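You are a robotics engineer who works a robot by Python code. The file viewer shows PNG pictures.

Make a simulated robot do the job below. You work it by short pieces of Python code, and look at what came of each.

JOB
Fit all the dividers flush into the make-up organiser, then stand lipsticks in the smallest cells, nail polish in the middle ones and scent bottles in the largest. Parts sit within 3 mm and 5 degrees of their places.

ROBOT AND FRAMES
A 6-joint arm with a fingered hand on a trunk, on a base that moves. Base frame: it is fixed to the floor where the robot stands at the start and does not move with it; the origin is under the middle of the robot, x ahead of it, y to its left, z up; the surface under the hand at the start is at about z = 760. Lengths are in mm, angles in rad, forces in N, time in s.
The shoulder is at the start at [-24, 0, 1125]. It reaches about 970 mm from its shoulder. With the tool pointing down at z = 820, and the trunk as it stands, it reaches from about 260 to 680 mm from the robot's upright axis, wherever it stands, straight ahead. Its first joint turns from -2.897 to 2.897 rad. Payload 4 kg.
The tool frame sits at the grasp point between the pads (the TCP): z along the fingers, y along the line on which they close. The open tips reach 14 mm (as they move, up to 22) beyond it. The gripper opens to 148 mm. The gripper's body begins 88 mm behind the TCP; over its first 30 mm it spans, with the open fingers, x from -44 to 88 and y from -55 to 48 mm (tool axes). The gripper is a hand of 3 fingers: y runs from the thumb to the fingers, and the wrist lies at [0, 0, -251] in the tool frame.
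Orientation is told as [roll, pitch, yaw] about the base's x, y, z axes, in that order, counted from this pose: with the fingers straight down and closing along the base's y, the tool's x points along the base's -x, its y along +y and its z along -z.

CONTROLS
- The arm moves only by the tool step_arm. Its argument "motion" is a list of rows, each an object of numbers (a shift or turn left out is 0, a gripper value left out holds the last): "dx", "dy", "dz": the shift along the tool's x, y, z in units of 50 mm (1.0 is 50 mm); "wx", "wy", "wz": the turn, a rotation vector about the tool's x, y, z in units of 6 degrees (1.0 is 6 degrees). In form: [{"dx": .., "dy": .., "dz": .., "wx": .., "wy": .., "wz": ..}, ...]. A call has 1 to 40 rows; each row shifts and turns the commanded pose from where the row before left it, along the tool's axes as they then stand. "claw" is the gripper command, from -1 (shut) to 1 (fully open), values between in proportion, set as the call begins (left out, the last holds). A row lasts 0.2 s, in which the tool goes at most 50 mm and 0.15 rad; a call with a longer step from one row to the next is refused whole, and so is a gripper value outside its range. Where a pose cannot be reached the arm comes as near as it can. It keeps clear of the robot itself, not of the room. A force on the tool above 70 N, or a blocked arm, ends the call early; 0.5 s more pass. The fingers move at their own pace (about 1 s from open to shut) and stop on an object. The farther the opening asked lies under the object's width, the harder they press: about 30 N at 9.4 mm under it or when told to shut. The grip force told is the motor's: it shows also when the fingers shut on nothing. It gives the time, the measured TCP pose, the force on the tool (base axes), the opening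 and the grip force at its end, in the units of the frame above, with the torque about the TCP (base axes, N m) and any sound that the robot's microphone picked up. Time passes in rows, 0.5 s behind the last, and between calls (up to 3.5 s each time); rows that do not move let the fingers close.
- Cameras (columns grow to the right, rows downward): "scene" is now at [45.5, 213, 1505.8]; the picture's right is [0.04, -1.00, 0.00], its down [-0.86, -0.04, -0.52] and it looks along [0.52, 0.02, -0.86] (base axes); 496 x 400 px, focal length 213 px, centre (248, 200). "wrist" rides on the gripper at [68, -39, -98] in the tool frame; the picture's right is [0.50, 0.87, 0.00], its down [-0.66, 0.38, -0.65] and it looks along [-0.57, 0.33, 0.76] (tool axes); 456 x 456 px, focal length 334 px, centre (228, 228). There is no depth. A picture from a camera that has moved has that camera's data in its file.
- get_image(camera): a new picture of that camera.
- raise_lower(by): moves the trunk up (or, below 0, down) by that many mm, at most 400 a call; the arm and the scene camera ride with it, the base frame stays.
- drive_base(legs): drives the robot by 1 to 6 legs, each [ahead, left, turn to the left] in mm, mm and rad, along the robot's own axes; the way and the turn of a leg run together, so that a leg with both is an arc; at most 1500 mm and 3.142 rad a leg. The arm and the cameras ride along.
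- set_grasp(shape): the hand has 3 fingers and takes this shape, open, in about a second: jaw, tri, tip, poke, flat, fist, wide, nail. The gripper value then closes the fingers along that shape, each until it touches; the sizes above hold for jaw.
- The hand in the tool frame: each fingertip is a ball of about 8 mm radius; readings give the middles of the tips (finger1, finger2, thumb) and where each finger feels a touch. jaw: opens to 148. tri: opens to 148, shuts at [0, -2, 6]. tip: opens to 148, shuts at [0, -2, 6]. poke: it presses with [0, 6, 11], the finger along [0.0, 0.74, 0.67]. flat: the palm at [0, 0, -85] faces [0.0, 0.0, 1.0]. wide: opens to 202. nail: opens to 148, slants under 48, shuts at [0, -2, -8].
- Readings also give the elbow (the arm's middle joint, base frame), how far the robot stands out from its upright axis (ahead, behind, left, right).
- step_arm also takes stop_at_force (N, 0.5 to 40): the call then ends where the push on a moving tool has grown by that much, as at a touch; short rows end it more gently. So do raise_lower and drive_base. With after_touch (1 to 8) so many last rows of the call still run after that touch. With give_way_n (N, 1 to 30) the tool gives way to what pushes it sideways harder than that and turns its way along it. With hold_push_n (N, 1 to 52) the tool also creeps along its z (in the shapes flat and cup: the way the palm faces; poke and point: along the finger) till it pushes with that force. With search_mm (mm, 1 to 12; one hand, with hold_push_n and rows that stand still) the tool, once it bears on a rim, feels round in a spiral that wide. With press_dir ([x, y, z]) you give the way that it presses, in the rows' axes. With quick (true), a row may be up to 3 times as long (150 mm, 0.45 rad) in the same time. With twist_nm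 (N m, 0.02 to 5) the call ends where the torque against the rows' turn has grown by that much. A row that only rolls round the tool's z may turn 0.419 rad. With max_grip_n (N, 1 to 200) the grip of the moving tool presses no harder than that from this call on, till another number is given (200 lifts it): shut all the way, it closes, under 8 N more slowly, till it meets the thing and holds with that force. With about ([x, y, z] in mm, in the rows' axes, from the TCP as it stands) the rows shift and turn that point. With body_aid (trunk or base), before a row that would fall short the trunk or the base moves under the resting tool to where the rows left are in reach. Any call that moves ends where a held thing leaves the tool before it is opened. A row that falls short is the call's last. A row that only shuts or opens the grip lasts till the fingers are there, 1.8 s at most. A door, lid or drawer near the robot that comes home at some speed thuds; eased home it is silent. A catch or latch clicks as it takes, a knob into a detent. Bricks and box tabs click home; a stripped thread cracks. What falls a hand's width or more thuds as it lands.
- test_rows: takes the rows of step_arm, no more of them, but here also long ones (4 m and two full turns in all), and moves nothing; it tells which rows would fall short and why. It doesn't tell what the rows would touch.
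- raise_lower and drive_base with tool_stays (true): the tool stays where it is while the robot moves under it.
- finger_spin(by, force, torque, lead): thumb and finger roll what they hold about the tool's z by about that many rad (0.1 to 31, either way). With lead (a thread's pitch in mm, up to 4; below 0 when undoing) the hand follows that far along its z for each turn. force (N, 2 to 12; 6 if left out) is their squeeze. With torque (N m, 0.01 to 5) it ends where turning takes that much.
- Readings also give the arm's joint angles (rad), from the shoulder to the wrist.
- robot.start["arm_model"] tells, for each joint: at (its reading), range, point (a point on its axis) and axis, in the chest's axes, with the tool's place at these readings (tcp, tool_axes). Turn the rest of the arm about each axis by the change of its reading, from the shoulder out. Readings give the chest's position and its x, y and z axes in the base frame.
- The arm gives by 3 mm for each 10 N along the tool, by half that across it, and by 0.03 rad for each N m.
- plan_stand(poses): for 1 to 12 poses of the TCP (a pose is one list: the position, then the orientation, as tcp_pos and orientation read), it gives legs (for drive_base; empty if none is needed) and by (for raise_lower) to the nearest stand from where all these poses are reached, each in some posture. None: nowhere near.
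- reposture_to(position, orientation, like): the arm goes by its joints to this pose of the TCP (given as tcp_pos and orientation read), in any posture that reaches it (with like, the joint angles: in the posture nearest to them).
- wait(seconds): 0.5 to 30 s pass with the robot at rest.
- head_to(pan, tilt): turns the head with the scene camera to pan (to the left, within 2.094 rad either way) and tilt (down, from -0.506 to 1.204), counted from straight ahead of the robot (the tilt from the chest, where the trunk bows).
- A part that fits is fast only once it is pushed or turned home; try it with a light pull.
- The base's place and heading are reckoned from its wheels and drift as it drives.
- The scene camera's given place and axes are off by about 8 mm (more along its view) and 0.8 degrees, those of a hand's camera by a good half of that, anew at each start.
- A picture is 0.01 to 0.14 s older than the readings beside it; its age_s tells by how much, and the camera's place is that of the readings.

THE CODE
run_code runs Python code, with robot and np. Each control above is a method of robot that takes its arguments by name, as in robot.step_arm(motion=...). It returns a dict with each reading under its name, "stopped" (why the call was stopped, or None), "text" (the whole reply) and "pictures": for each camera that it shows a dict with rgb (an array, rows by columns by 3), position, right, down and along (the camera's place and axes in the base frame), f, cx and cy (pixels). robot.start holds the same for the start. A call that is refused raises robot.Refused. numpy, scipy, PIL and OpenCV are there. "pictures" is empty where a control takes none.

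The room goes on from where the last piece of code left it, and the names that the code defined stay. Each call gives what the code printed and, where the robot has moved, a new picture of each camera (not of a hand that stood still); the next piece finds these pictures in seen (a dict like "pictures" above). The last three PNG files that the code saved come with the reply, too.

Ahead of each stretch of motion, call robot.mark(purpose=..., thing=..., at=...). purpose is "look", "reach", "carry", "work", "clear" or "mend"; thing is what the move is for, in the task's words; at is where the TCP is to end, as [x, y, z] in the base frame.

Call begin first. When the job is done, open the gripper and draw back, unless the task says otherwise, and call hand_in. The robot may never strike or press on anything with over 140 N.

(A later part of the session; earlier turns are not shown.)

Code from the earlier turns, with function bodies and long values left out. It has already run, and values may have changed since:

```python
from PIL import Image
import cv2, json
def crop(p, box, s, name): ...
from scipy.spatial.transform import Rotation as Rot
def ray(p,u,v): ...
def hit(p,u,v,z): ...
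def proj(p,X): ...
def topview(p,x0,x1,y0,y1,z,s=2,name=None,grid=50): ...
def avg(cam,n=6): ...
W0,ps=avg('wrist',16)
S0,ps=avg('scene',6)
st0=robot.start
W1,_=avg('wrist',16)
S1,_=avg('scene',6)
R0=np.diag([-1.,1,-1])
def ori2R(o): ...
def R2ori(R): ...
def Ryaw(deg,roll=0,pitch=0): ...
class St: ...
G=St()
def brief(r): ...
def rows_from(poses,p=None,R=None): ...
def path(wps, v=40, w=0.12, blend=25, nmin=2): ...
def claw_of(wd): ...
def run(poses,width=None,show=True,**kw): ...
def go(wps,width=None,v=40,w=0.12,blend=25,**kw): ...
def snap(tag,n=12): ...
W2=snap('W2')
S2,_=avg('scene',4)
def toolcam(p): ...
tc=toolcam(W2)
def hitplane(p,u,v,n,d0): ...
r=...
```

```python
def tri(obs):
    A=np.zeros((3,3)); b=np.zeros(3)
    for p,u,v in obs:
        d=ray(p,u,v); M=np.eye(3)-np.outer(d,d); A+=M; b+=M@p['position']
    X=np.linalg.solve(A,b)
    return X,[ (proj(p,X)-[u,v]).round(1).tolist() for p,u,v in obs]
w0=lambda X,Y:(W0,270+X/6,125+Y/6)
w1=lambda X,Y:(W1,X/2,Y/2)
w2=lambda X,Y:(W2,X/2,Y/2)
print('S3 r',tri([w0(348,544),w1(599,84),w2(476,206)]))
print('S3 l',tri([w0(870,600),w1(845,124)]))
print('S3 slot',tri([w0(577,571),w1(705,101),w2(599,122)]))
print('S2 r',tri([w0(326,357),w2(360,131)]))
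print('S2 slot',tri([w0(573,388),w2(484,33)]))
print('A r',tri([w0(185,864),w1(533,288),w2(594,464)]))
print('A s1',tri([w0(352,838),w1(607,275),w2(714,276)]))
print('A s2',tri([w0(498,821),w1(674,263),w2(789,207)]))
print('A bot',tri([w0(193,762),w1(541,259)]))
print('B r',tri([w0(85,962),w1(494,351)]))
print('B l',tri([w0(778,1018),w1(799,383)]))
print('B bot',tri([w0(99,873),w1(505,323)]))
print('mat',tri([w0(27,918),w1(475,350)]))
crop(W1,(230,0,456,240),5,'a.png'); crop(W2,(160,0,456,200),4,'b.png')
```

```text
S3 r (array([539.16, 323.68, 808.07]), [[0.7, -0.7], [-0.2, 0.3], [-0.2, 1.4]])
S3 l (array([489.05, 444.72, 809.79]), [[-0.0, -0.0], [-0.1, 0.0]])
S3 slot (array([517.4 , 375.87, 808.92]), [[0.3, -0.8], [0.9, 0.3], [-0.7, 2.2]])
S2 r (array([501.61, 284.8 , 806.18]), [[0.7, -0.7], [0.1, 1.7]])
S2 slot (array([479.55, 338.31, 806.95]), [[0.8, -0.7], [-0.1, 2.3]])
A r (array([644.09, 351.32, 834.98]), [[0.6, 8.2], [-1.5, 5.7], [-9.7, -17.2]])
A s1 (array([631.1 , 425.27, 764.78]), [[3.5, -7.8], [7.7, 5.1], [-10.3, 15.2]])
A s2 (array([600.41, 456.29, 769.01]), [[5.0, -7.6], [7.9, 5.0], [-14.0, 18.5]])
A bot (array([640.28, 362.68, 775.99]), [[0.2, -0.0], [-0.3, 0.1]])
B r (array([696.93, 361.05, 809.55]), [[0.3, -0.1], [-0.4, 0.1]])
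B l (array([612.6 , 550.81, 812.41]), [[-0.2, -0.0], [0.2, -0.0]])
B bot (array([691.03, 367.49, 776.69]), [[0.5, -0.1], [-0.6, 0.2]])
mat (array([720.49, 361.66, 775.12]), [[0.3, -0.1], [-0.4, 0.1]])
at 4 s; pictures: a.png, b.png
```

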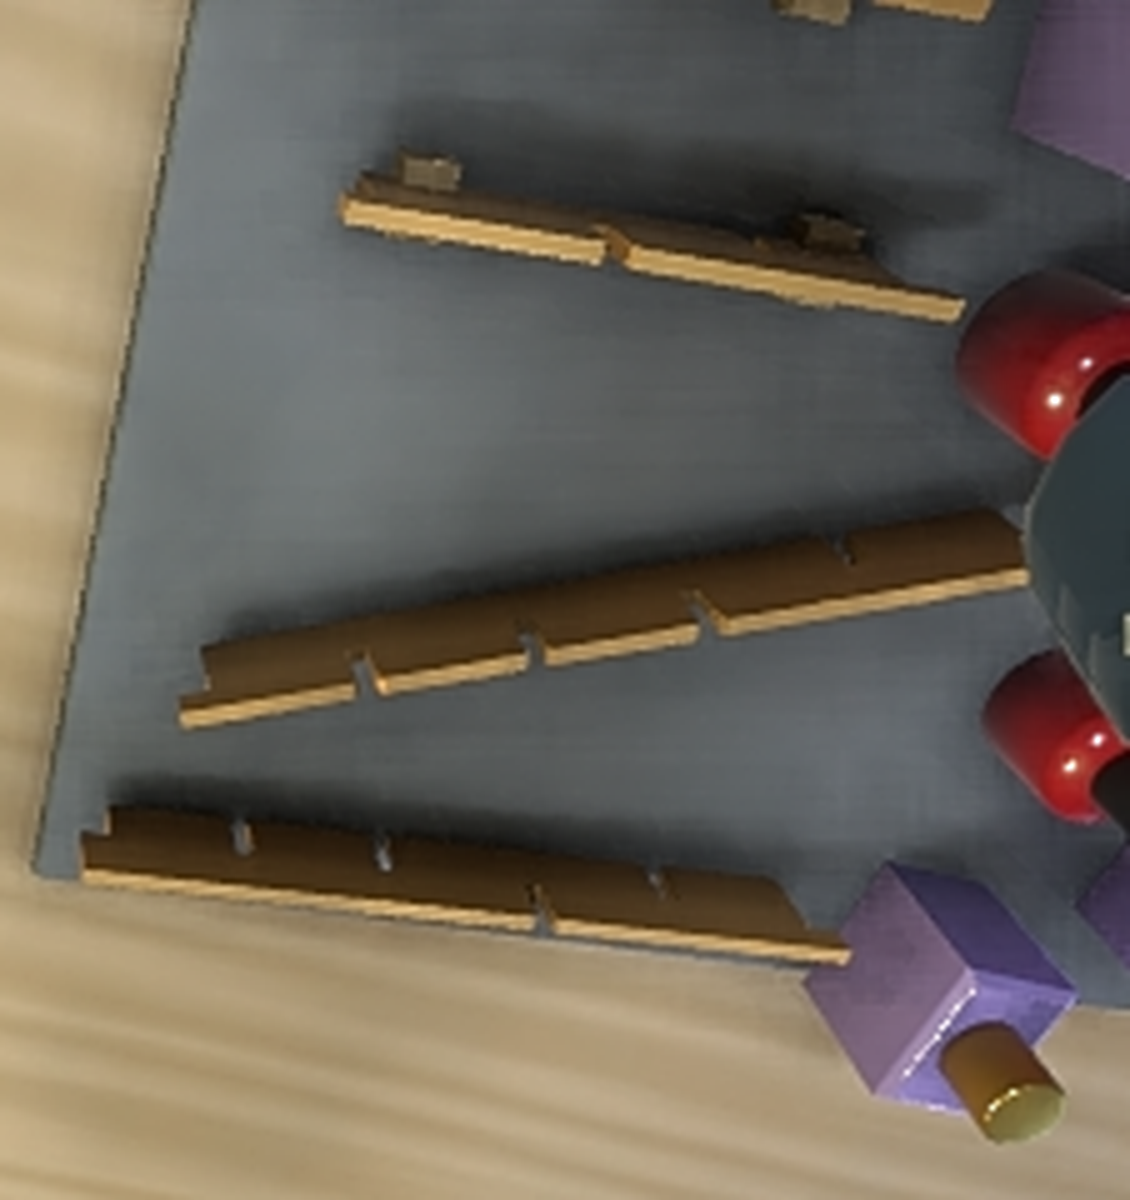

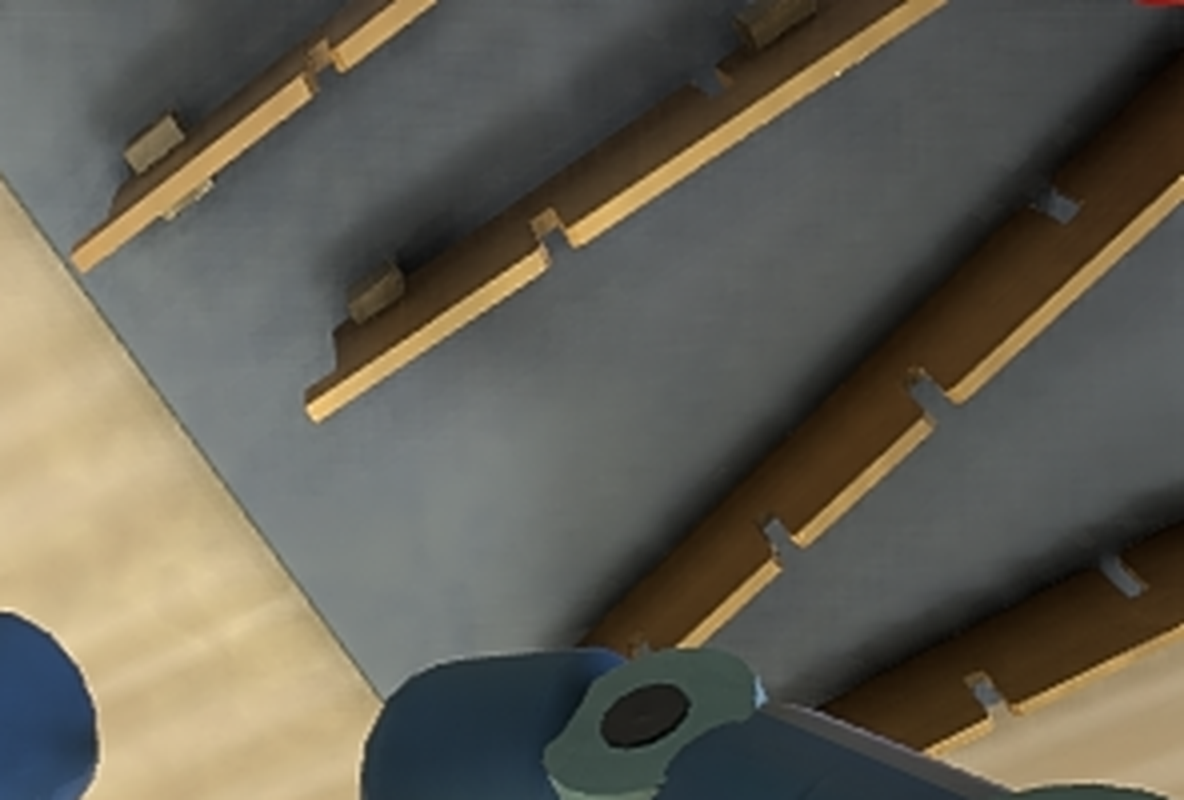

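```python
th=np.deg2rad(112.6); e=np.array([np.cos(th),np.sin(th),0]); 
c=np.array([501.6,284.8,807])+e*77.5
Rg=Ryaw(112.6-180)
tgt=c-Rg@np.array([0,-4,0]); tgt[2]=865
# the commanded chain lies about 1.5 mm off the readings; recentre on them
G.p=np.array([511.6,321.5,990.5])
print(tgt)
go([(tgt,Rg)],width=46)
W3=snap('W3')
crop(W3,(0,0,456,456),2,'b.png')
```

```text
[475.51 357.89 865.  ]
t 6.2 stop None | pos [473.6, 359.9, 865.0] ori [  0.     0.06 -67.27] | F [-0.3, -0.3, -0.6] M [-0.02, -0.01, -0.01] | w 45.5 gf 0.1
    fingertips: [[26.4, 15.5, 6.1], [-26.7, 15.2, 6.1], [-0.2, -31.2, 6.1]]
at 6 s; pictures: scene, wrist, b.png
```

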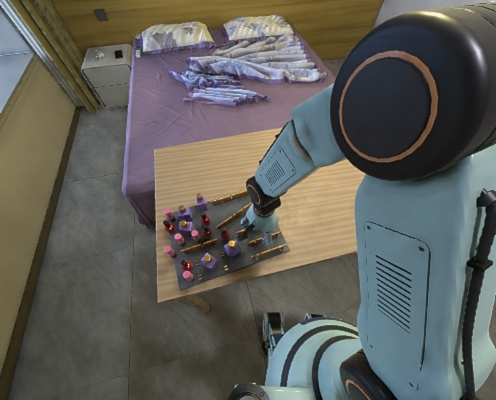

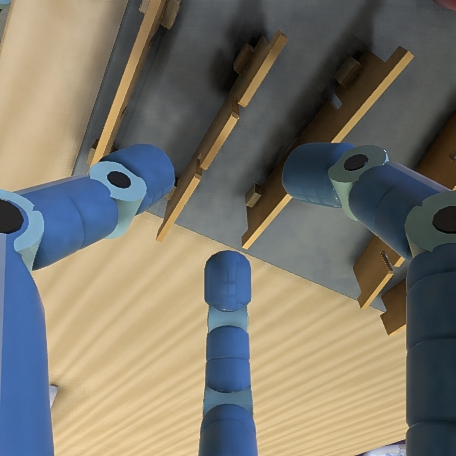

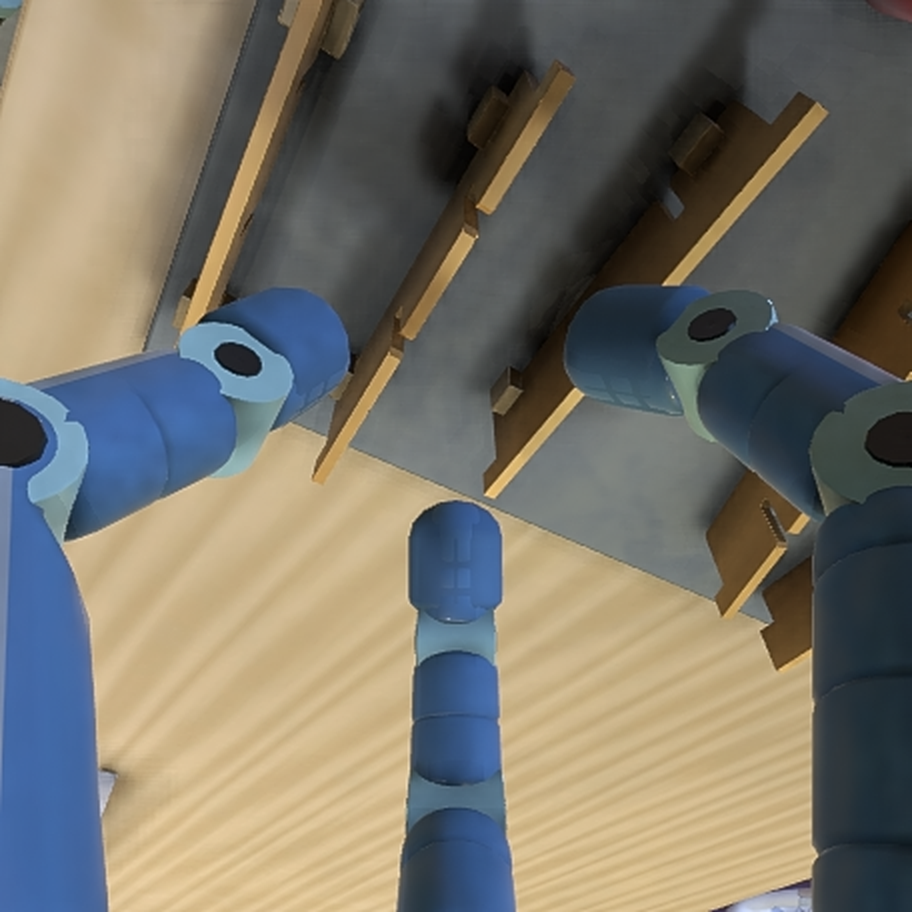

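```python
src=r'''
from scipy.optimize import least_squares
from scipy.ndimage import map_coordinates, gaussian_filter
PR={}; SG={}; MU={}
def setp(k,v,s=None):
    PR[k]=float(v); MU[k]=float(v); SG[k]=s
def setpose(n,vals,sig=(20,20,20,.001,.001,10)):
    for k,v,s in zip(('x','y','z','rx','ry','rz'),vals,sig): setp(n+'.'+k,v,s)
def getpose(n,P=None):
    P=P or PR
    return rotm(P[n+'.rx'],P[n+'.ry'],P[n+'.rz']), np.array([P[n+'.x'],P[n+'.y'],P[n+'.z']])
def rotm(a,b,c):
    a,b,c=a*np.pi/180,b*np.pi/180,c*np.pi/180
    ca,sa,cb,sb,cc,sc=np.cos(a),np.sin(a),np.cos(b),np.sin(b),np.cos(c),np.sin(c)
    return np.array([[cc*cb,cc*sb*sa-sc*ca,cc*sb*ca+sc*sa],[sc*cb,sc*sb*sa+cc*ca,sc*sb*ca-cc*sa],[-sb,cb*sa,cb*ca]])
def pv(n): return np.array([PR[n+'.'+k] for k in('x','y','z','rx','ry','rz')])
CAMP=np.array([68.0,-39.26,-98.0])
_r=np.array([0.5,np.sqrt(3)/2,0]); _a=np.array([-0.5663,0.32695,0.7567]); _a/=np.linalg.norm(_a)
CAMR=np.array([_r,np.cross(_a,_r),_a]).T
def addview(p,sp=0.5,sr=0.1,sig=None):
    Rc=np.array([p['right'],p['down'],p['along']]).T@CAMR.T
    U,_,Vt=np.linalg.svd(Rc+p['R']); R=U@Vt
    t=0.5*(p['tcp']+p['position']-R@CAMP)
    p['R0'],p['t0']=R,t; setpose('v'+p['tag'],[0]*6,sig or (sp,sp,sp,sr,sr,sr))
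    p['g']=gaussian_filter(p['rgb'].astype(float),(0.6,0.6,0)); p.setdefault('objs',[]); p.setdefault('meas',{}); p.setdefault('pts',[])
def toolpose(p,P=None):
    R,t=getpose('v'+p['tag'],P); return R@p['R0'], p['t0']+t
def cam(p,P=None):
    R,t=toolpose(p,P); Rm,tm=getpose('cam',P); Rc=R@CAMR@Rm
    return dict(position=t+R@(CAMP+tm),right=Rc[:,0],down=Rc[:,1],along=Rc[:,2],f=p['f']*(P or PR)['cam.f'],cx=p['cx'],cy=p['cy'],rgb=p['rgb'])
SL={'S1':'dd','S2':'uu','S3':'du','S4':'du','A':'duuu','B':'dudd'}
def g_div(n,P):
    sh=n[0]=='S'; L=P['Ls' if sh else 'Ll']/2; Li=P['Lsi' if sh else 'Lli']/2; H=P['H']; E=P['E']; t=P['T']/2; w=P['SW']/2; D=P['SD']
    xs=[P['sA'],P['sB']] if sh else [P[n+str(i)] for i in range(1,5)]
    E_=[]; tg=[]; B=[]
    def seg(x0,z0,x1,z1,tag):
        for y in(-t,t): E_.append([[x0,y,z0],[x1,y,z1]]); tg.append(tag)
    for z,kind,l in((0,'u',L),(-H,'d',Li)):
        cuts=[x for x,k in zip(xs,SL[n]) if k==kind]; a=l
        for x in cuts: seg(a,z,x+w+1.5,z,'top' if z==0 else 'bot'); a=x-w-1.5
        seg(a,z,-l,z,'top' if z==0 else 'bot')
        sg=-1 if z==0 else 1
        for x in cuts:
            seg(x+w,z+sg*3,x+w,z+sg*D,'slot'); seg(x-w,z+sg*3,x-w,z+sg*D,'slot'); seg(x-w,z+sg*D,x+w,z+sg*D,'slotb')
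    for s in(-1,1):
        seg(s*L,0,s*L,-E,'ear'); seg(s*L,-E,s*Li,-E,'earb'); seg(s*Li,-E,s*Li,-H,'end')
        E_.append([[s*L,-t,0],[s*L,t,0]]); tg.append('tip'); B.append([[min(s*L,s*Li),-t,-E],[max(s*L,s*Li),t,0]])
    a=Li
    for x,k in zip(xs,SL[n]):
        B.append([[x+w,-t,-H],[a,t,0]]); a=x-w
        B.append([[x-w,-t,-H],[x+w,t,-D]] if k=='u' else [[x-w,-t,-H+D],[x+w,t,0]])
    B.append([[-Li,-t,-H],[a,t,0]])
    return np.array(E_),np.array(B),tg
def g_org(n,P):
    A=P['oA']/2; Bq=P['oB']/2; a=P['iA']/2; b=P['iB']/2; H=P['oH']; F=P['oF']; w=P['NW']/2; D=P['ND']; ch=P['NC']
    E_=[]; tg=[]; B=[]
    def add(p,q,t,sw):
        if sw: p=[p[1],p[0],p[2]]; q=[q[1],q[0],q[2]]
        E_.append([p,q]); tg.append(t)
    def box(p,q,sw):
        if sw: p=[p[1],p[0],p[2]]; q=[q[1],q[0],q[2]]
        B.append([np.minimum(p,q),np.maximum(p,q)])
    for sw,(o,i,Lo,Li,cuts) in enumerate(((A,a,Bq,b,[P['b%d'%k] for k in(1,2,3,4)]),(Bq,b,A,a,[P['aB'],P['aA']]))):
        for s in(-1,1):
            for x,l,t in((s*o,Lo,'rimo'),(s*i,Li,'rimi')):
                y=l
                for c in cuts:
                    add([x,y,0],[x,c+w+2,0],t,sw); y=c-w-2
                    add([x,c+w,-3],[x,c+w,-D],'nv',sw); add([x,c-w,-3],[x,c-w,-D],'nv',sw); add([x,c-w,-D],[x,c+w,-D],'nb',sw)
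                add([x,y,0],[x,-l,0],t,sw)
            y=Lo
            for c in cuts:
                for q in(-1,1): add([s*o,c+q*(w+ch),0],[s*i,c+q*(w+ch),0],'nt',sw)
                box([s*o,y,0],[s*i,c+w,-H],sw); box([s*o,c-w,-D],[s*i,c+w,-H],sw); y=c-w
            box([s*o,y,0],[s*i,-Lo,-H],sw)
            add([s*o,-Lo,-H],[s*o,Lo,-H],'base',sw); add([s*i,-Li,-F],[s*i,Li,-F],'floor',sw)
    for s in(-1,1):
        for q in(-1,1): add([s*A,q*Bq,0],[s*A,q*Bq,-H],'corner',0)
    box([-A,-Bq,-H],[A,Bq,-F],0)
    return np.array(E_),np.array(B),tg
def geom(n,P): return g_org(n,P) if n=='O' else g_div(n,P)
def instpose(p,pn,P=None):
    R,t=getpose(pn,P)
    if pn.startswith('h'):
        Rt,tt=toolpose(p,P); return Rt@R0@R, tt+Rt@R0@t
    if pn.startswith('i'):
        Ro,to=getpose(p.get('org','O'),P); return Ro@R, to+Ro@t
    return R,t
def finger_caps(tips):
    out=[]
    for i,tp in enumerate(tips):
        e=np.array([[.866,.5,0],[-.866,.5,0],[0,-1,0]][i]); r=tp@e; z=np.array([0,0,1.])
        f=np.clip((r-18)/13,0,5); j1=tp+e*max(17-4.5*f,0)-z*min(18+4*f,24); j2=e*min(50+(r-18)*0.6,70)-z*45; j3=e*40-z*90
        out+=[(tp,j1,9.5),(j1,j2,11),(j2,j3,12.5)]
    return out
def fmask(p,grow=3):
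    m=np.zeros((456,456),np.uint8); c=cam(p); R,t=toolpose(p)
    for a,b,r in finger_caps(p['tips']):
        for s in np.linspace(0,1,12):
            X=t+R@(a+(b-a)*s); z=(X-c['position'])@c['along']
            if z<15: continue
            uv=proj(c,X); k=np.linalg.norm(X-c['position'])/z
            cv2.circle(m,(int(uv[0]),int(uv[1])),int(c['f']*r/z*k+grow),1,-1)
    for poly in p.get('mask',[]): cv2.fillPoly(m,[np.array(poly,np.int32)],1)
    return m
def occluded(p,X,C):
    occ=np.zeros(len(X),bool)
    for gn,pn in p['objs']+p.get('occ',[]):
        R,t=instpose(p,pn); B=geom(gn,PR)[1]; x=(X-t)@R; c=(C-t)@R; dd=c-x; dd/=np.linalg.norm(dd,axis=1)[:,None]; dd[np.abs(dd)<1e-9]=1e-9
        t0=(B[None,:,0]+0.05-x[:,None])/dd[:,None]; t1=(B[None,:,1]-0.05-x[:,None])/dd[:,None]
        lo=np.minimum(t0,t1).max(2); hi=np.maximum(t0,t1).min(2); occ|=((hi>lo)&(hi>0)).any(1)
    return occ
def samples(p,gn,pn,step=3,skip=()):
    c=cam(p); R,t=instpose(p,pn); E_,B,tg=geom(gn,PR); W=E_@R.T+t; idx=[];fr=[]
    for i,(a,b) in enumerate(W):
        if tg[i] in skip or min((a-c['position'])@c['along'],(b-c['position'])@c['along'])<20: continue
        l=np.linalg.norm(proj(c,a)-proj(c,b))
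        if l<4: continue
        n=max(int((l-4)/(step if l>30 else 1.5))+1,1); f=np.linspace(2/l,1-2/l,n) if n>1 else [0.5]
        idx+=[i]*n; fr+=list(f)
    idx=np.array(idx,int); fr=np.array(fr)
    if len(idx)==0: return idx,fr,np.zeros((0,2)),np.zeros((0,2))
    X=W[idx,0]+(W[idx,1]-W[idx,0])*fr[:,None]; uv=proj(c,X); tn=proj(c,W[idx,1])-proj(c,W[idx,0]); tn/=np.linalg.norm(tn,axis=1)[:,None]
    ok=(uv>4).all(1)&(uv<451).all(1)&~occluded(p,X,c['position']); m=fmask(p); ii=np.clip(uv.astype(int),0,455); ok&=m[ii[:,1],ii[:,0]]==0
    return idx[ok],fr[ok],uv[ok],np.stack([-tn[ok,1],tn[ok,0]],1)
def measure(p,rng=3,thr=5,only=None,skip=()):
    al=[samples(p,gn,pn,1.0)[2:] for gn,pn in p['objs']]
    for gn,pn in p['objs']:
        if only and pn not in only: continue
        idx,fr,uv,nn=samples(p,gn,pn,skip=skip)
        if len(idx)==0: p['meas'].pop((gn,pn),None); continue
        s=np.arange(-rng-1,rng+1.01,0.25); tn=np.stack([nn[:,1],-nn[:,0]],1); prof=0
        for k in(-1,0,1):
            Q=uv[:,None]+nn[:,None]*s[None,:,None]+tn[:,None]*k-0.5
            prof=prof+np.stack([map_coordinates(p['g'][...,ch],[Q[...,1],Q[...,0]],order=1,mode='nearest') for ch in range(3)],-1)/3
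        gr=np.linalg.norm(prof[:,4:]-prof[:,:-4],axis=2); ss=s[2:-2]
        pk=np.zeros_like(gr,bool); pk[:,1:-1]=(gr[:,1:-1]>=gr[:,:-2])&(gr[:,1:-1]>gr[:,2:])
        sc=np.where(pk,np.minimum(gr,40)*np.exp(-0.5*(ss/(rng*0.6))**2),0); j=sc.argmax(1); ar=np.arange(len(j)); j=np.clip(j,1,len(ss)-2)
        a,b,c_=gr[ar,j-1],gr[ar,j],gr[ar,j+1]; off=ss[j]+0.25*np.clip(0.5*(a-c_)/(a-2*b+c_-1e-9),-1,1)
        ok=(sc.max(1)>0)&(b>thr); 
        p['meas'][(gn,pn)]=(idx[ok],fr[ok],(uv+nn*off[:,None])[ok],nn[ok],np.minimum(b[ok]/25,1))
def vres(p,P,gc):
    c=cam(p,P); out=[]
    for (gn,pn),(idx,fr,uv,nn,wt) in p['meas'].items():
        if gn not in gc: gc[gn]=geom(gn,P)[0]
        E_=gc[gn]; R,t=instpose(p,pn,P); X=(E_[idx,0]+(E_[idx,1]-E_[idx,0])*fr[:,None])@R.T+t
        out.append(((proj(c,X)-uv)*nn).sum(1)*wt/0.7)
    for pn,fn,uv,sg in p['pts']:
        R,t=instpose(p,pn,P); out.append((proj(c,R@np.array(fn(P),float)+t)-uv)/sg)
    return np.concatenate(out) if out else np.zeros(0)
def solve(views,free,it=8,verbose=True,cs=1.0):
    keys=[k for k in PR if any(k==f or k.startswith(f+'.') for f in free) and not(SG[k] is not None and SG[k]<=0.001)]
    def F(P,vs):
        gc={}; return [vres(p,P,gc) for p in vs]
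    sg=np.array([SG[k] or 50 for k in keys]); mu=np.array([MU[k] for k in keys])
    for _ in range(it):
        r0=F(PR,views); n=np.cumsum([0]+[len(a) for a in r0]); r=np.concatenate(r0); J=np.zeros((len(r),len(keys)))
        for j,k in enumerate(keys):
            P=dict(PR); h=1e-4; P[k]+=h; own=[i for i,p in enumerate(views) if k.startswith('v'+p['tag']+'.')] or range(len(views))
            for i,a in zip(own,F(P,[views[i] for i in own])): J[n[i]:n[i+1],j]=(a-r0[i])/h
        w=1/(1+(r/cs)**2); x=np.array([PR[k] for k in keys])
        H=J.T@(J*w[:,None])+np.diag(1/sg**2); dx=np.linalg.solve(H,-J.T@(w*r)-(x-mu)/sg**2)
        for k,v in zip(keys,x+dx): PR[k]=float(v)
        if np.abs(dx).max()<0.01: break
    sd=dict(zip(keys,np.sqrt(np.diag(np.linalg.inv(H)))))
    if verbose: print('fit',[(p['tag'],len(a),round(float(np.median(np.abs(a))*.7),2) if len(a) else 0) for p,a in zip(views,F(PR,views))])
    return sd
def overlay(p,name,box=(0,0,456,456),s=2,pts=False):
    im=np.array(Image.fromarray(p['rgb']).crop(box).resize(((box[2]-box[0])*s,(box[3]-box[1])*s),Image.BICUBIC))
    for gn,pn in p['objs']:
        uv=samples(p,gn,pn,3)[2]
        for u,v in uv: cv2.circle(im,(int((u-box[0])*s),int((v-box[1])*s)),1,(0,255,0) if gn=='O' else (255,0,255),-1)
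    if name: Image.fromarray(im).save(name)
    return im
def show(keys,sd=None): print({k:(round(PR[k],2),round(float(sd[k]),2)) if sd and k in sd else round(PR[k],2) for k in keys})
'''
open('fit.py','w').write(src); exec(src)
setpose('cam',[0]*6,(3,3,3,.35,.35,.35)); setp('cam.f',1,0.001)
for k,v in dict(Ls=131,Lsi=114,Ll=208,Lli=191,H=33,E=12,T=4,SW=5,SD=16.5,sA=27,sB=-8,A1=57,A2=19,A3=-19,A4=-57,B1=57,B2=19,B3=-19,B4=-57).items(): setp(k,v,8)
W1['tag']='W1'; W0['tips']=np.array(st0['fingertips'])
addview(W0,sig=(3,3,0.5,.1,.1,.3))
for p in (W1,W2,W3): addview(p)
setpose('mS3',[514,384,808,0,0,112.5]); setpose('mS2',[476.5,345,808,0,0,112.5]); setpose('mS1',[437,325,808,0,0,112.5])
setpose('mA',[585,440,808,0,0,131]); setpose('mB',[655,456,808,0,0,114])
w3=lambda X,Y:(W3,X/2,Y/2); w1c=lambda X,Y:(W1,230+X/5,Y/5); w2c=lambda X,Y:(W2,160+X/4,Y/4)
def pt(o,pn,fn,sg=1.): o[0]['pts'].append((pn,fn,np.array(o[1:]),sg))
sr=lambda P:[-P['Ls']/2,0,0]; sl=lambda P:[P['Ls']/2,0,0]; lr=lambda P:[-P['Ll']/2,0,0]; ll=lambda P:[P['Ll']/2,0,0]
top=lambda k:(lambda P:[P[k],0,0])
for o in (w0(348,544),w1c(343,208),w2c(310,414),w3(491,496)): pt(o,'mS3',sr)
for o in (w0(870,600),w1c(963,311),w3(822,108)): pt(o,'mS3',sl)
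for o in (w0(577,571),w1c(615,255),w2c(560,248)): pt(o,'mS3',top('sB'))
for o in (w0(326,357),w2c(78,264),w3(319,481)): pt(o,'mS2',sr)
for o in (w0(886,423),w3(567,73)): pt(o,'mS2',sl)
for o in (w0(573,388),w2c(322,73),w3(403,343)): pt(o,'mS2',top('sB'))
for o in (w0(733,408),w3(478,221)): pt(o,'mS2',top('sA'))
pt(w0(400,158),'mS1',sr); pt(w0(1002,232),'mS1',sl)
for o in (w0(185,864),w1c(182,721),w3(727,616)): pt(o,'mA',lr)
pt(w0(995,750),'mA',ll)
for o in (w0(352,838),w1c(368,693)): pt(o,'mA',top('A4'))
for o in (w0(498,821),w1c(536,661),w2c(788,555)): pt(o,'mA',top('A3'))
for o in (w0(652,797),w1c(710,631),w2c(941,410)): pt(o,'mA',top('A2'))
for o in (w0(85,962),w1c(84,878),w3(780,669)): pt(o,'mB',lr)
for o in (w0(778,1018),w1c(850,957)): pt(o,'mB',ll)
for o in (w0(497,993),w1c(543,925),w2c(1003,718)): pt(o,'mB',top('B2'))
for o in (w0(193,762),w1c(201,648),w3(707,535)): pt(o,'mA',lambda P:[-P['Lli']/2,P['T']/2,-P['H']])
for o in (w0(900,667),w1c(992,509)): pt(o,'mA',lambda P:[P['Lli']/2,P['T']/2,-P['H']])
for o in (w0(99,873),w1c(108,806)): pt(o,'mB',lambda P:[-P['Lli']/2,P['T']/2,-P['H']])
pt(w3(772,125),'mS3',lambda P:[P['Lsi']/2,P['T']/2,-P['E']]); pt(w3(799,92),'mS3',lambda P:[P['Ls']/2,P['T']/2,-P['E']]); pt(w3(736,100),'mS3',lambda P:[P['Lsi']/2,P['T']/2,-P['H']])
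VS=[W0,W1,W2,W3]
for p in VS: p['objs']=[(n,'m'+n) for n in('S1','S2','S3','A','B')]
DIM=['Ls','Lsi','Ll','Lli','H','E','T','SW','SD','sA','sB','A1','A2','A3','A4','B1','B2','B3','B4']
MP=['mS1','mS2','mS3','mA','mB']
sd=solve(VS,['cam']+['v'+p['tag'] for p in VS]+MP+[k for k in DIM if k!='T'],it=20,cs=5)
show(DIM,sd); print('cam',pv('cam'))
for n in MP+['v'+p['tag'] for p in VS]: print(n,pv(n))
overlay(W3,'a.png',(70,0,456,340),3); overlay(W0,'b.png',(270,125,456,305),6)
```

```text
fit [('W0', 40, 0.11), ('W1', 26, 0.12), ('W2', 14, 0.15), ('W3', 24, 0.14)]
{'Ls': (132.51, 1.07), 'Lsi': (116.59, 1.15), 'Ll': (211.26, 1.49), 'Lli': (194.19, 1.46), 'H': (34.43, 0.8), 'E': (9.34, 0.99), 'T': 4.0, 'SW': (5.0, 8.0), 'SD': (16.5, 8.0), 'sA': (30.31, 0.58), 'sB': (-8.59, 0.45), 'A1': (57.0, 8.0), 'A2': (19.38, 0.81), 'A3': (-20.9, 0.84), 'A4': (-60.17, 1.11), 'B1': (57.0, 8.0), 'B2': (19.04, 0.97), 'B3': (-19.0, 8.0), 'B4': (-57.0, 8.0)}
cam [-1.    1.03 -0.1   0.16  0.02 -0.02]
mS1 [430.2  325.69 807.99   0.     0.   112.59]
mS2 [476.31 345.83 806.58   0.     0.   112.55]
mS3 [514.44 385.42 807.3    0.     0.   112.4 ]
mA [578.94 439.14 806.97   0.     0.   131.23]
mB [655.99 459.5  806.72   0.     0.   113.44]
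vW0 [-1.46 -0.27 -0.01  0.    0.01 -0.01]
vW1 [ 0.08  0.07 -0.02  0.   -0.02  0.  ]
vW2 [-0.14 -0.05  0.   -0.01  0.02  0.01]
vW3 [ 0.11 -0.02  0.04  0.01  0.   -0.01]
at 6 s; pictures: a.png, b.png
```

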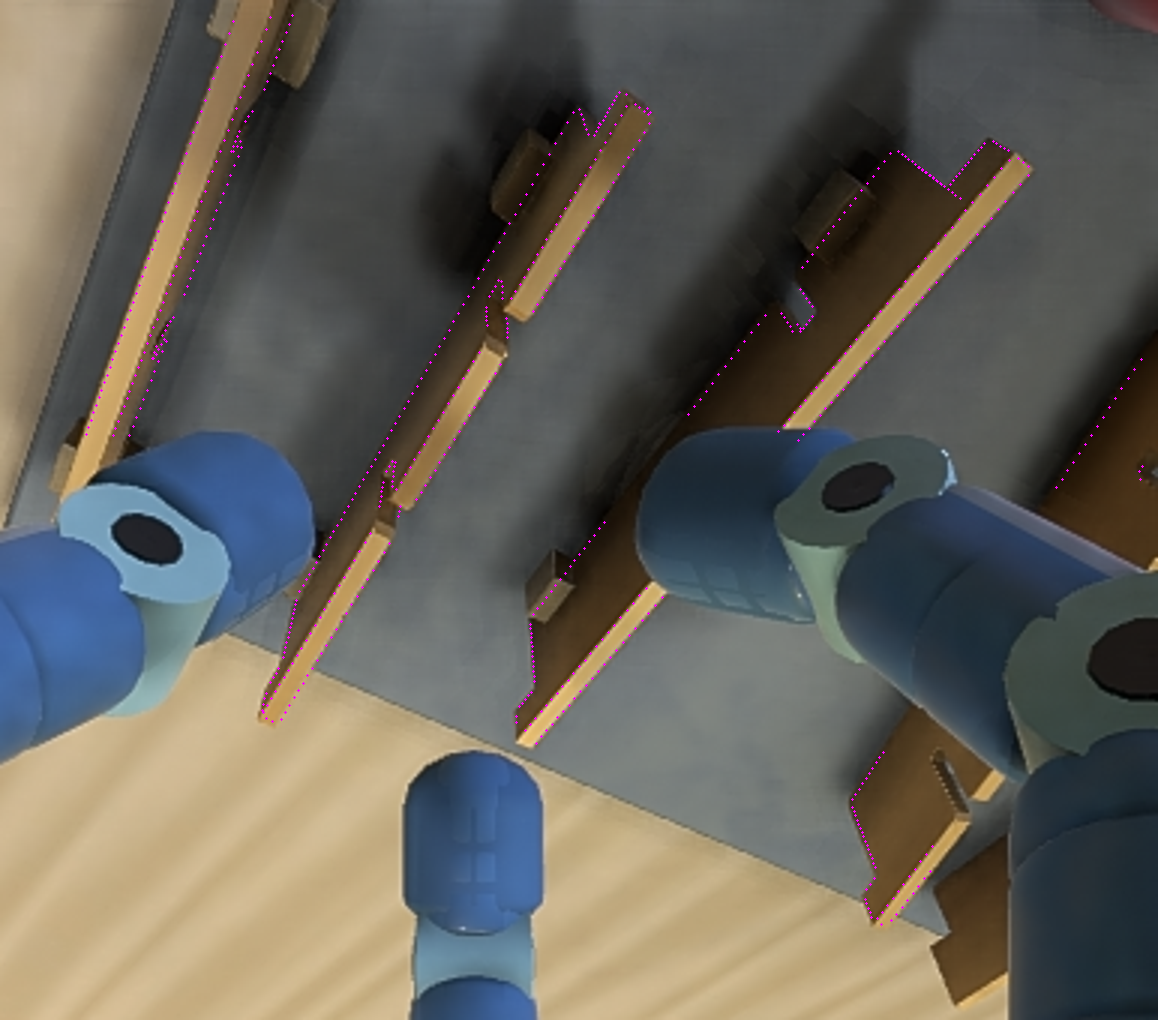

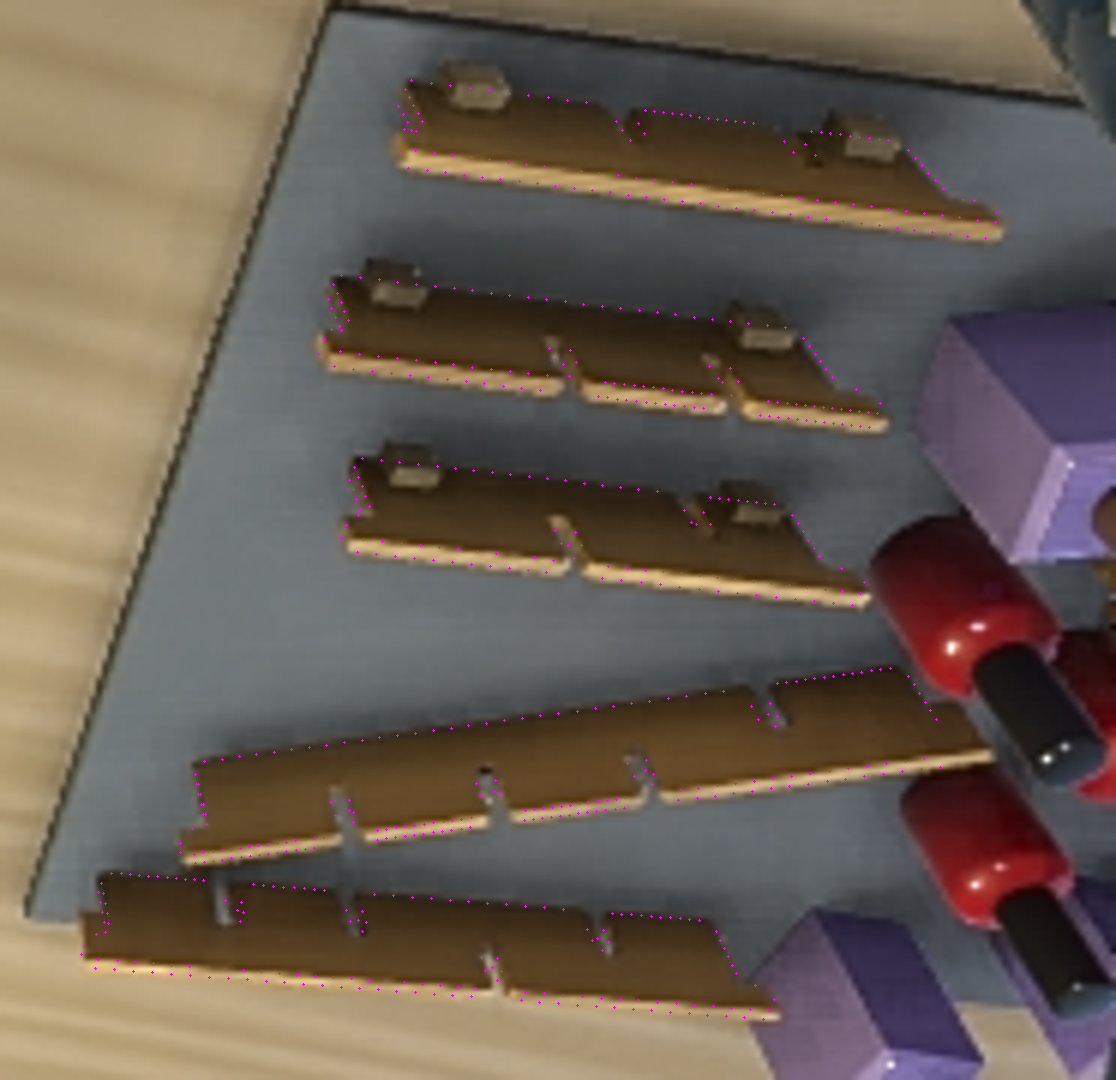

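```python
for k,v in dict(A1=59.5,B1=59,B3=-20.5,B4=-60,T=3.6).items(): setp(k,v,8)
FREE=['cam']+['v'+p['tag'] for p in VS]+MP+DIM
for n in MP:
    SG[n+'.rx']=0.5
for rng in (2,1.5,1.5):
    for p in VS: measure(p,rng)
    sd=solve(VS,FREE)
show(DIM,sd); print('cam',pv('cam'),[round(sd['cam.'+k],2) for k in ('x','y','z','rx','ry','rz')])
for n in MP+['v'+p['tag'] for p in VS]: print(n,pv(n))
R,t=toolpose(W3); print(t,np.rad2deg(R2ori(R)))
Ro,to=getpose('mS2'); print('S2 in tool',R.T@(to-t), R.T@Ro[:,0])
tc=dict(W3); tc.update(cam(W3)); print(proj(tc,t+W3['tips']@R.T))
im=overlay(W3,None,(70,0,456,340),3)
for X in W3['tips']:
    Xw=t+R@X; uv=proj(tc,Xw); z=(Xw-tc['position'])@tc['along']
    cv2.circle(im,(int((uv[0]-70)*3),int(uv[1]*3)),int(3*334*8/z),(255,255,0),1)
Image.fromarray(im).save('a.png')
```

```text
fit [('W0', 744, 0.18), ('W1', 542, 0.15), ('W2', 550, 0.1), ('W3', 763, 0.08)]
fit [('W0', 764, 0.18), ('W1', 541, 0.16), ('W2', 563, 0.1), ('W3', 776, 0.08)]
fit [('W0', 765, 0.18), ('W1', 541, 0.16), ('W2', 566, 0.1), ('W3', 780, 0.07)]
{'Ls': (131.2, 0.53), 'Lsi': (115.24, 0.46), 'Ll': (210.2, 0.94), 'Lli': (193.93, 0.77), 'H': (35.44, 0.24), 'E': (9.54, 0.17), 'T': (3.94, 0.03), 'SW': (4.85, 0.12), 'SD': (18.29, 0.3), 'sA': (30.29, 0.16), 'sB': (-8.62, 0.18), 'A1': (59.31, 0.38), 'A2': (19.73, 0.3), 'A3': (-20.23, 0.34), 'A4': (-59.96, 0.45), 'B1': (59.17, 0.39), 'B2': (19.47, 0.34), 'B3': (-20.3, 0.55), 'B4': (-59.92, 0.52)}
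cam [-1.16  1.78  0.1   0.22  0.09  0.02] [np.float64(1.27), np.float64(1.19), np.float64(2.85), np.float64(0.13), np.float64(0.21), np.float64(0.24)]
mS1 [430.14 327.74 809.12   0.15   0.   112.3 ]
mS2 [476.28 346.72 809.1    0.08   0.   112.3 ]
mS3 [514.05 386.02 809.05   0.11   0.   112.27]
mA [577.82 439.04 809.14  -0.04   0.   131.06]
mB [654.84 459.57 808.    -0.26   0.   113.34]
vW0 [-1.16  0.8   0.01  0.04  0.01 -0.08]
vW1 [ 0.14  0.06  0.14  0.01 -0.04  0.04]
vW2 [-0.34  0.01 -0.21 -0.04  0.06  0.04]
vW3 [ 0.24 -0.1   0.05  0.03  0.   -0.07]
[474.23 359.6  865.2 ] [ -0.03   0.09 -67.36]
S2 in tool [-12.78  -3.04  56.08] [1.   0.01 0.  ]
[[299.52 168.99]
 [224.91 258.99]
 [148.39 168.24]]
at 6 s; pictures: a.png
```

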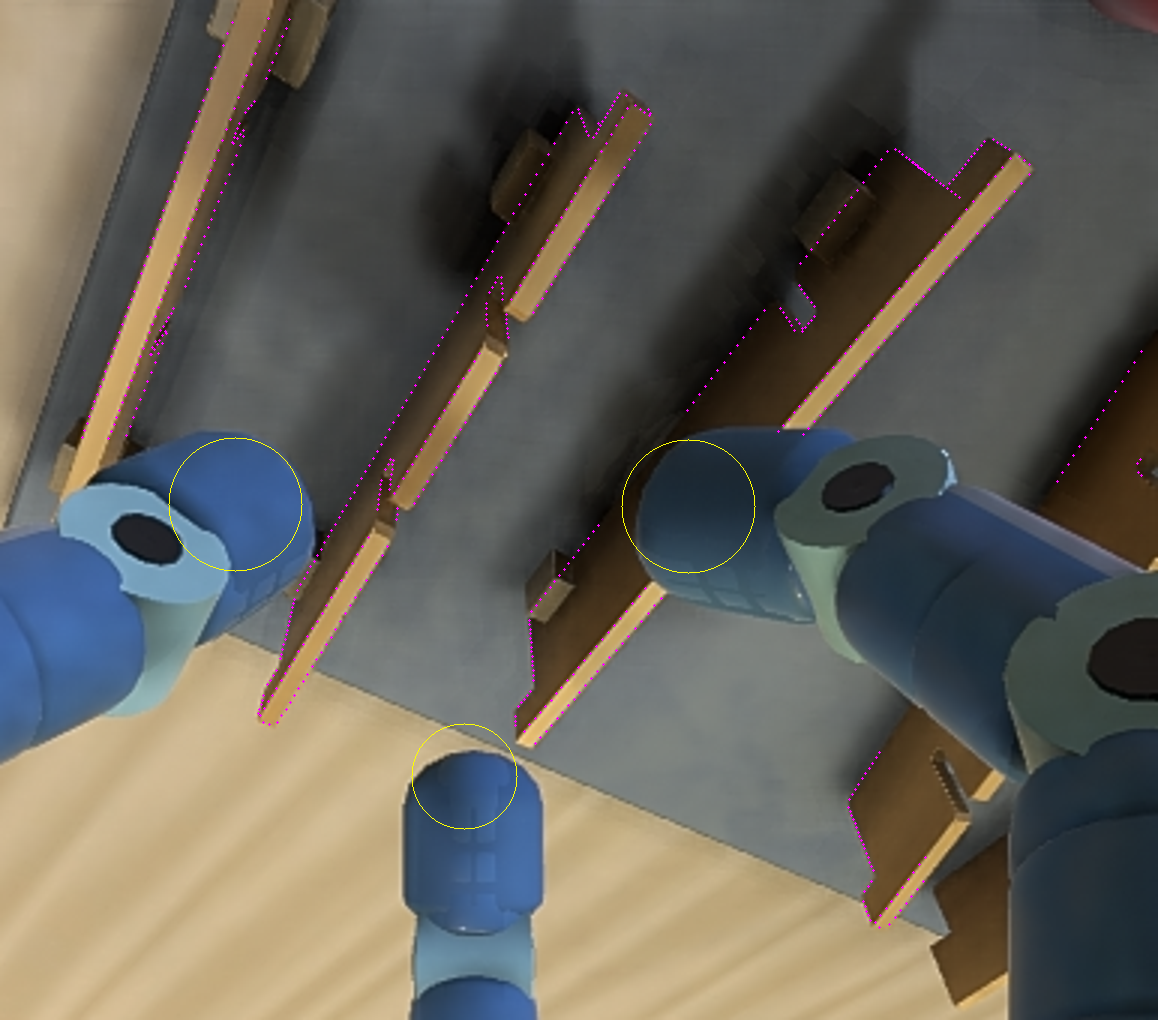

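```python
src2=r'''
_vres0=vres
def vres(p,P,gc):
    a=_vres0(p,P,gc)
    if 'tipobs' in p:
        c=cam(p,P); R,t=toolpose(p,P)
        a=np.concatenate([a]+[(proj(c,t+R@X)-uv)/sg for X,uv,sg in p['tipobs']])
    return a
'''
exec(src2)
W3['tipobs']=[(np.array([26.7,15.4,6]),np.array([304,177.]),1.5),(np.array([-26.7,15.4,6]),np.array([227.7,268.]),np.array([0.7,1.5])),(np.array([0,-30.9,6]),np.array([152.4,175.5]),1.5)]
sd=solve(VS,FREE,cs=2)
print('cam',pv('cam'),[round(sd['cam.'+k],2) for k in ('x','y','z','rx','ry','rz')])
for n in MP: print(n,pv(n))
def grasp_pose(pn,s,depth,ty=-3.5,flip=False):
    Ro,to=getpose(pn); yaw=PR[pn+'.rz']-180+(180 if flip else 0); Rg=Ryaw(yaw)
    return to+Ro@np.array([s,0,0])-Rg@np.array([0,ty,6-depth]),Rg
tg,Rg=grasp_pose('mS2',10.8,8)
R,t=toolpose(W3); print(tg,t,G.p)
G.p=t.copy()
robot.mark(purpose='reach',thing='first divider (short, both slots on top)',at=tg.tolist())
go([(tg,Rg)],v=25)
W4=snap('W4'); addview(W4); W4['objs']=[(n,'m'+n) for n in('S1','S2','S3','A','B')]
overlay(W4,'a.png')
```

```text
fit [('W0', 765, 0.19), ('W1', 541, 0.16), ('W2', 566, 0.1), ('W3', 786, 0.08)]
cam [-0.93  0.13  3.73  0.21  0.19 -0.01] [np.float64(0.69), np.float64(0.58), np.float64(0.94), np.float64(0.12), np.float64(0.18), np.float64(0.19)]
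mS1 [428.93 327.04 804.77   0.13   0.   112.38]
mS2 [475.2  346.09 804.8    0.06   0.   112.37]
mS3 [512.97 385.55 804.92   0.09   0.   112.34]
mA [576.7  438.84 805.08   0.01   0.   131.14]
mB [654.01 459.6  803.69  -0.28   0.   113.38]
[474.33 357.41 802.8 ] [474.4  359.33 864.99] [475.51 357.89 865.  ]
t 7.5 stop None | pos [473.3, 357.5, 802.3] ori [  0.     0.17 -67.67] | F [-0.1, -0.5, -0.3] M [-0.02, 0.01, 0.03] | w 45.5 gf 0.0
    fingertips: [[26.4, 15.5, 6.1], [-26.7, 15.2, 6.1], [-0.2, -31.2, 6.1]]
at 7 s; pictures: scene, wrist, a.png
```

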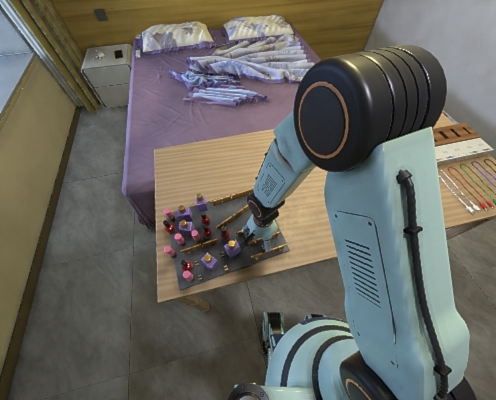

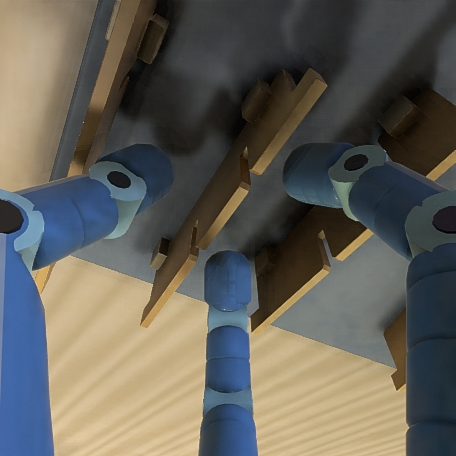

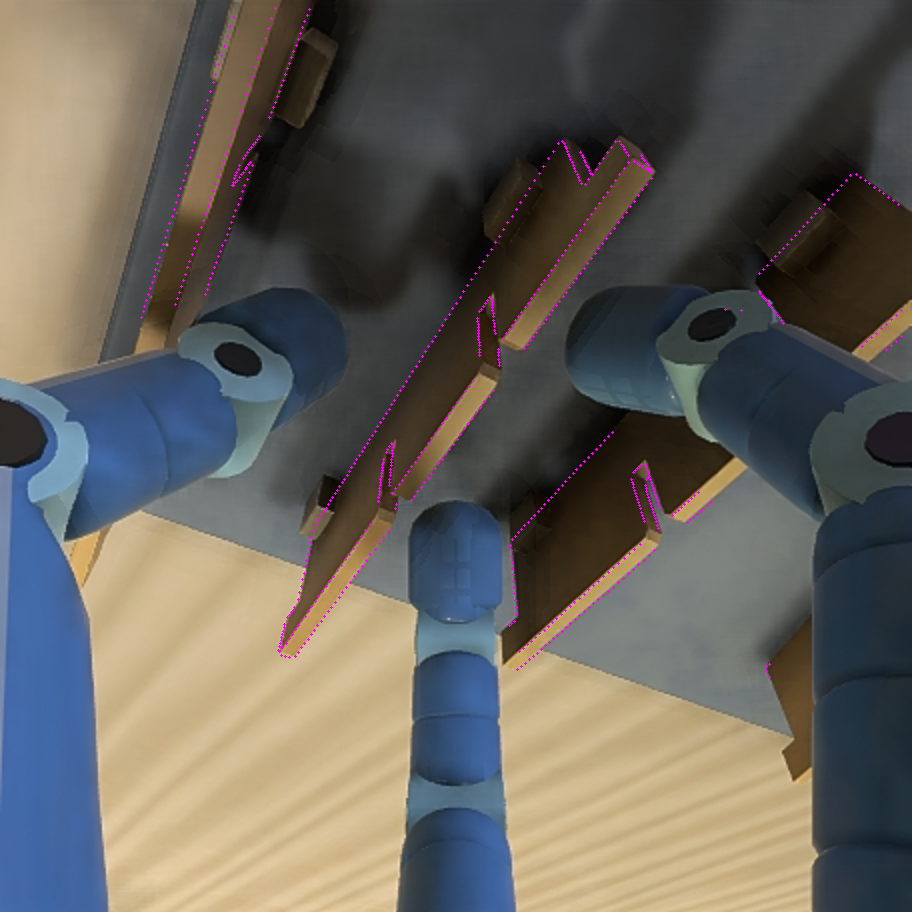

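```python
def hold(n=1,width=None,**kw): return run([(G.p.copy(),G.R.copy())]*n,width,**kw)
VS.append(W4)
for rng in (3,1.5):
    measure(W4,rng); sd=solve(VS,['cam']+['v'+p['tag'] for p in VS]+MP+DIM)
R,t=toolpose(W4); Ro,to=getpose('mS2'); print('S2 in tool',R.T@(to-t), R.T@Ro[:,0]); print(pv('cam'))
hold(1,0,max_grip_n=20)
W5=snap('W5'); addview(W5); W5['objs']=[(n,'m'+n) for n in('S1','S2','S3','A','B')]
overlay(W5,'a.png')
```

```text
fit [('W0', 765, 0.18), ('W1', 541, 0.16), ('W2', 566, 0.12), ('W3', 786, 0.08), ('W4', 738, 0.13)]
fit [('W0', 765, 0.18), ('W1', 541, 0.16), ('W2', 566, 0.12), ('W3', 786, 0.08), ('W4', 729, 0.13)]
S2 in tool [-10.63  -2.97  -1.92] [ 1. -0.  0.]
[-0.72  0.06  3.44  0.19  0.17  0.01]
t 9.4 stop None | pos [473.5, 357.6, 802.4] ori [  0.     0.17 -67.78] | F [-0.5, -0.8, -0.6] M [-0.02, 0.01, 0.01] | w 4.6 gf 18.3
    mean force: [-0.04, 0.07, 0.02]
    fingertips: [[8.6, 6.3, 4.8], [-6.3, 5.0, 6.0], [0.5, -10.6, 6.4]]
    touch: [[8.2, -0.4, 6.2], [-6.8, -1.6, 6.3], [0.0, -5.4, 6.3]]
at 9 s; pictures: scene, wrist, a.png
```

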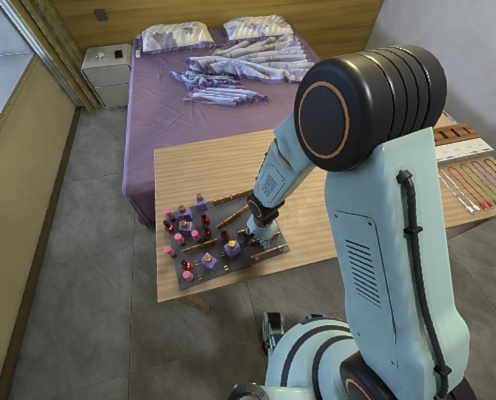

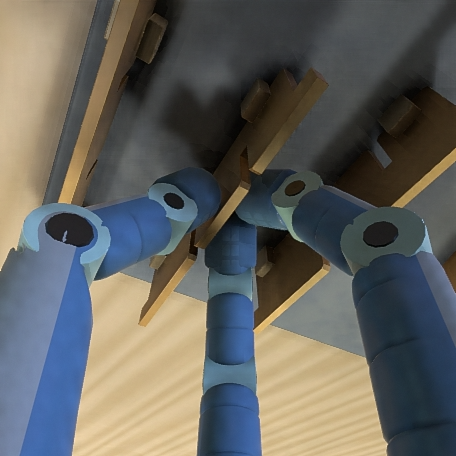

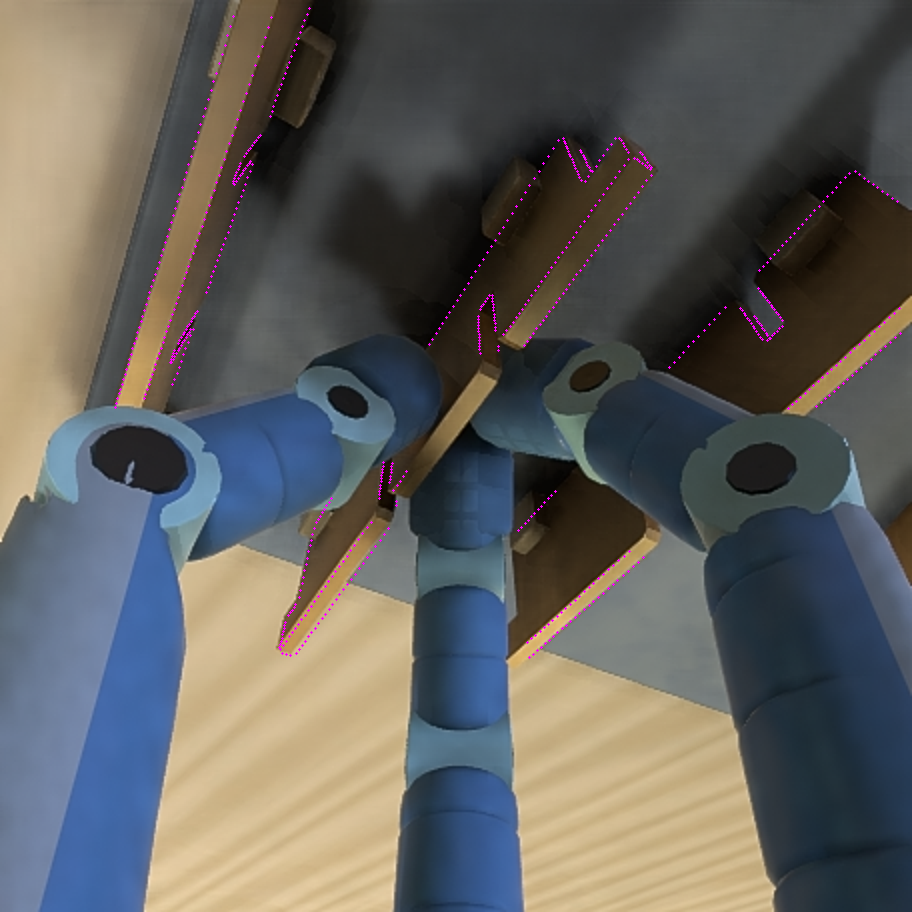

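```python
c0=cam(W0)
wb=lambda X,Y:(W0,X/7,15+Y/7)
for nm,(X,Y) in dict(nl=(222,122),fl=(403,965),nli=(177,177),fli=(345,915),nA=(258,392),nB=(315,645),b1=(125,912)).items(): print(nm,hit(c0,X/7,15+Y/7,806))
for nm,(X,Y) in dict(nl=(338,65),fl=(487,862)).items(): print(nm,hit(c0,X/7,15+Y/7,766))
robot.mark(purpose='carry',thing='first divider (short, both slots on top)',at=[575,-105,805])
p0=G.p.copy()
go([(p0+[0,0,55],G.R),(p0+[5,-60,105],Ryaw(-62)),([525,-30,915],Ryaw(-35))],blend=20)
W6=snap('W6'); addview(W6)
crop(W6,(0,0,456,456),2,'a.png')
```

```text
nl [506.39 -83.88 806.  ]
fl [628.6  -33.85 806.  ]
nli [516.86 -88.24 806.  ]
fli [623.72 -44.65 806.  ]
nA [541.32 -73.11 806.  ]
nB [576.97 -58.31 806.  ]
b1 [642.27 -77.85 806.  ]
nl [505.98 -83.89 766.  ]
fl [627.99 -33.43 766.  ]
t 13.0 stop None | pos [524.6, -30.3, 915.2] ori [ -0.06   0.17 -35.35] | F [-0.9, -0.4, -0.3] M [0.0, 0.02, 0.0] | w 2.7 gf 19.8
    fingertips: [[4.8, 5.0, 3.6], [-5.2, 4.8, 5.8], [0.7, -9.4, 5.3]]
    touch: [-, -, [-0.3, -3.5, 6.2]]
at 13 s; pictures: scene, wrist, a.png
```

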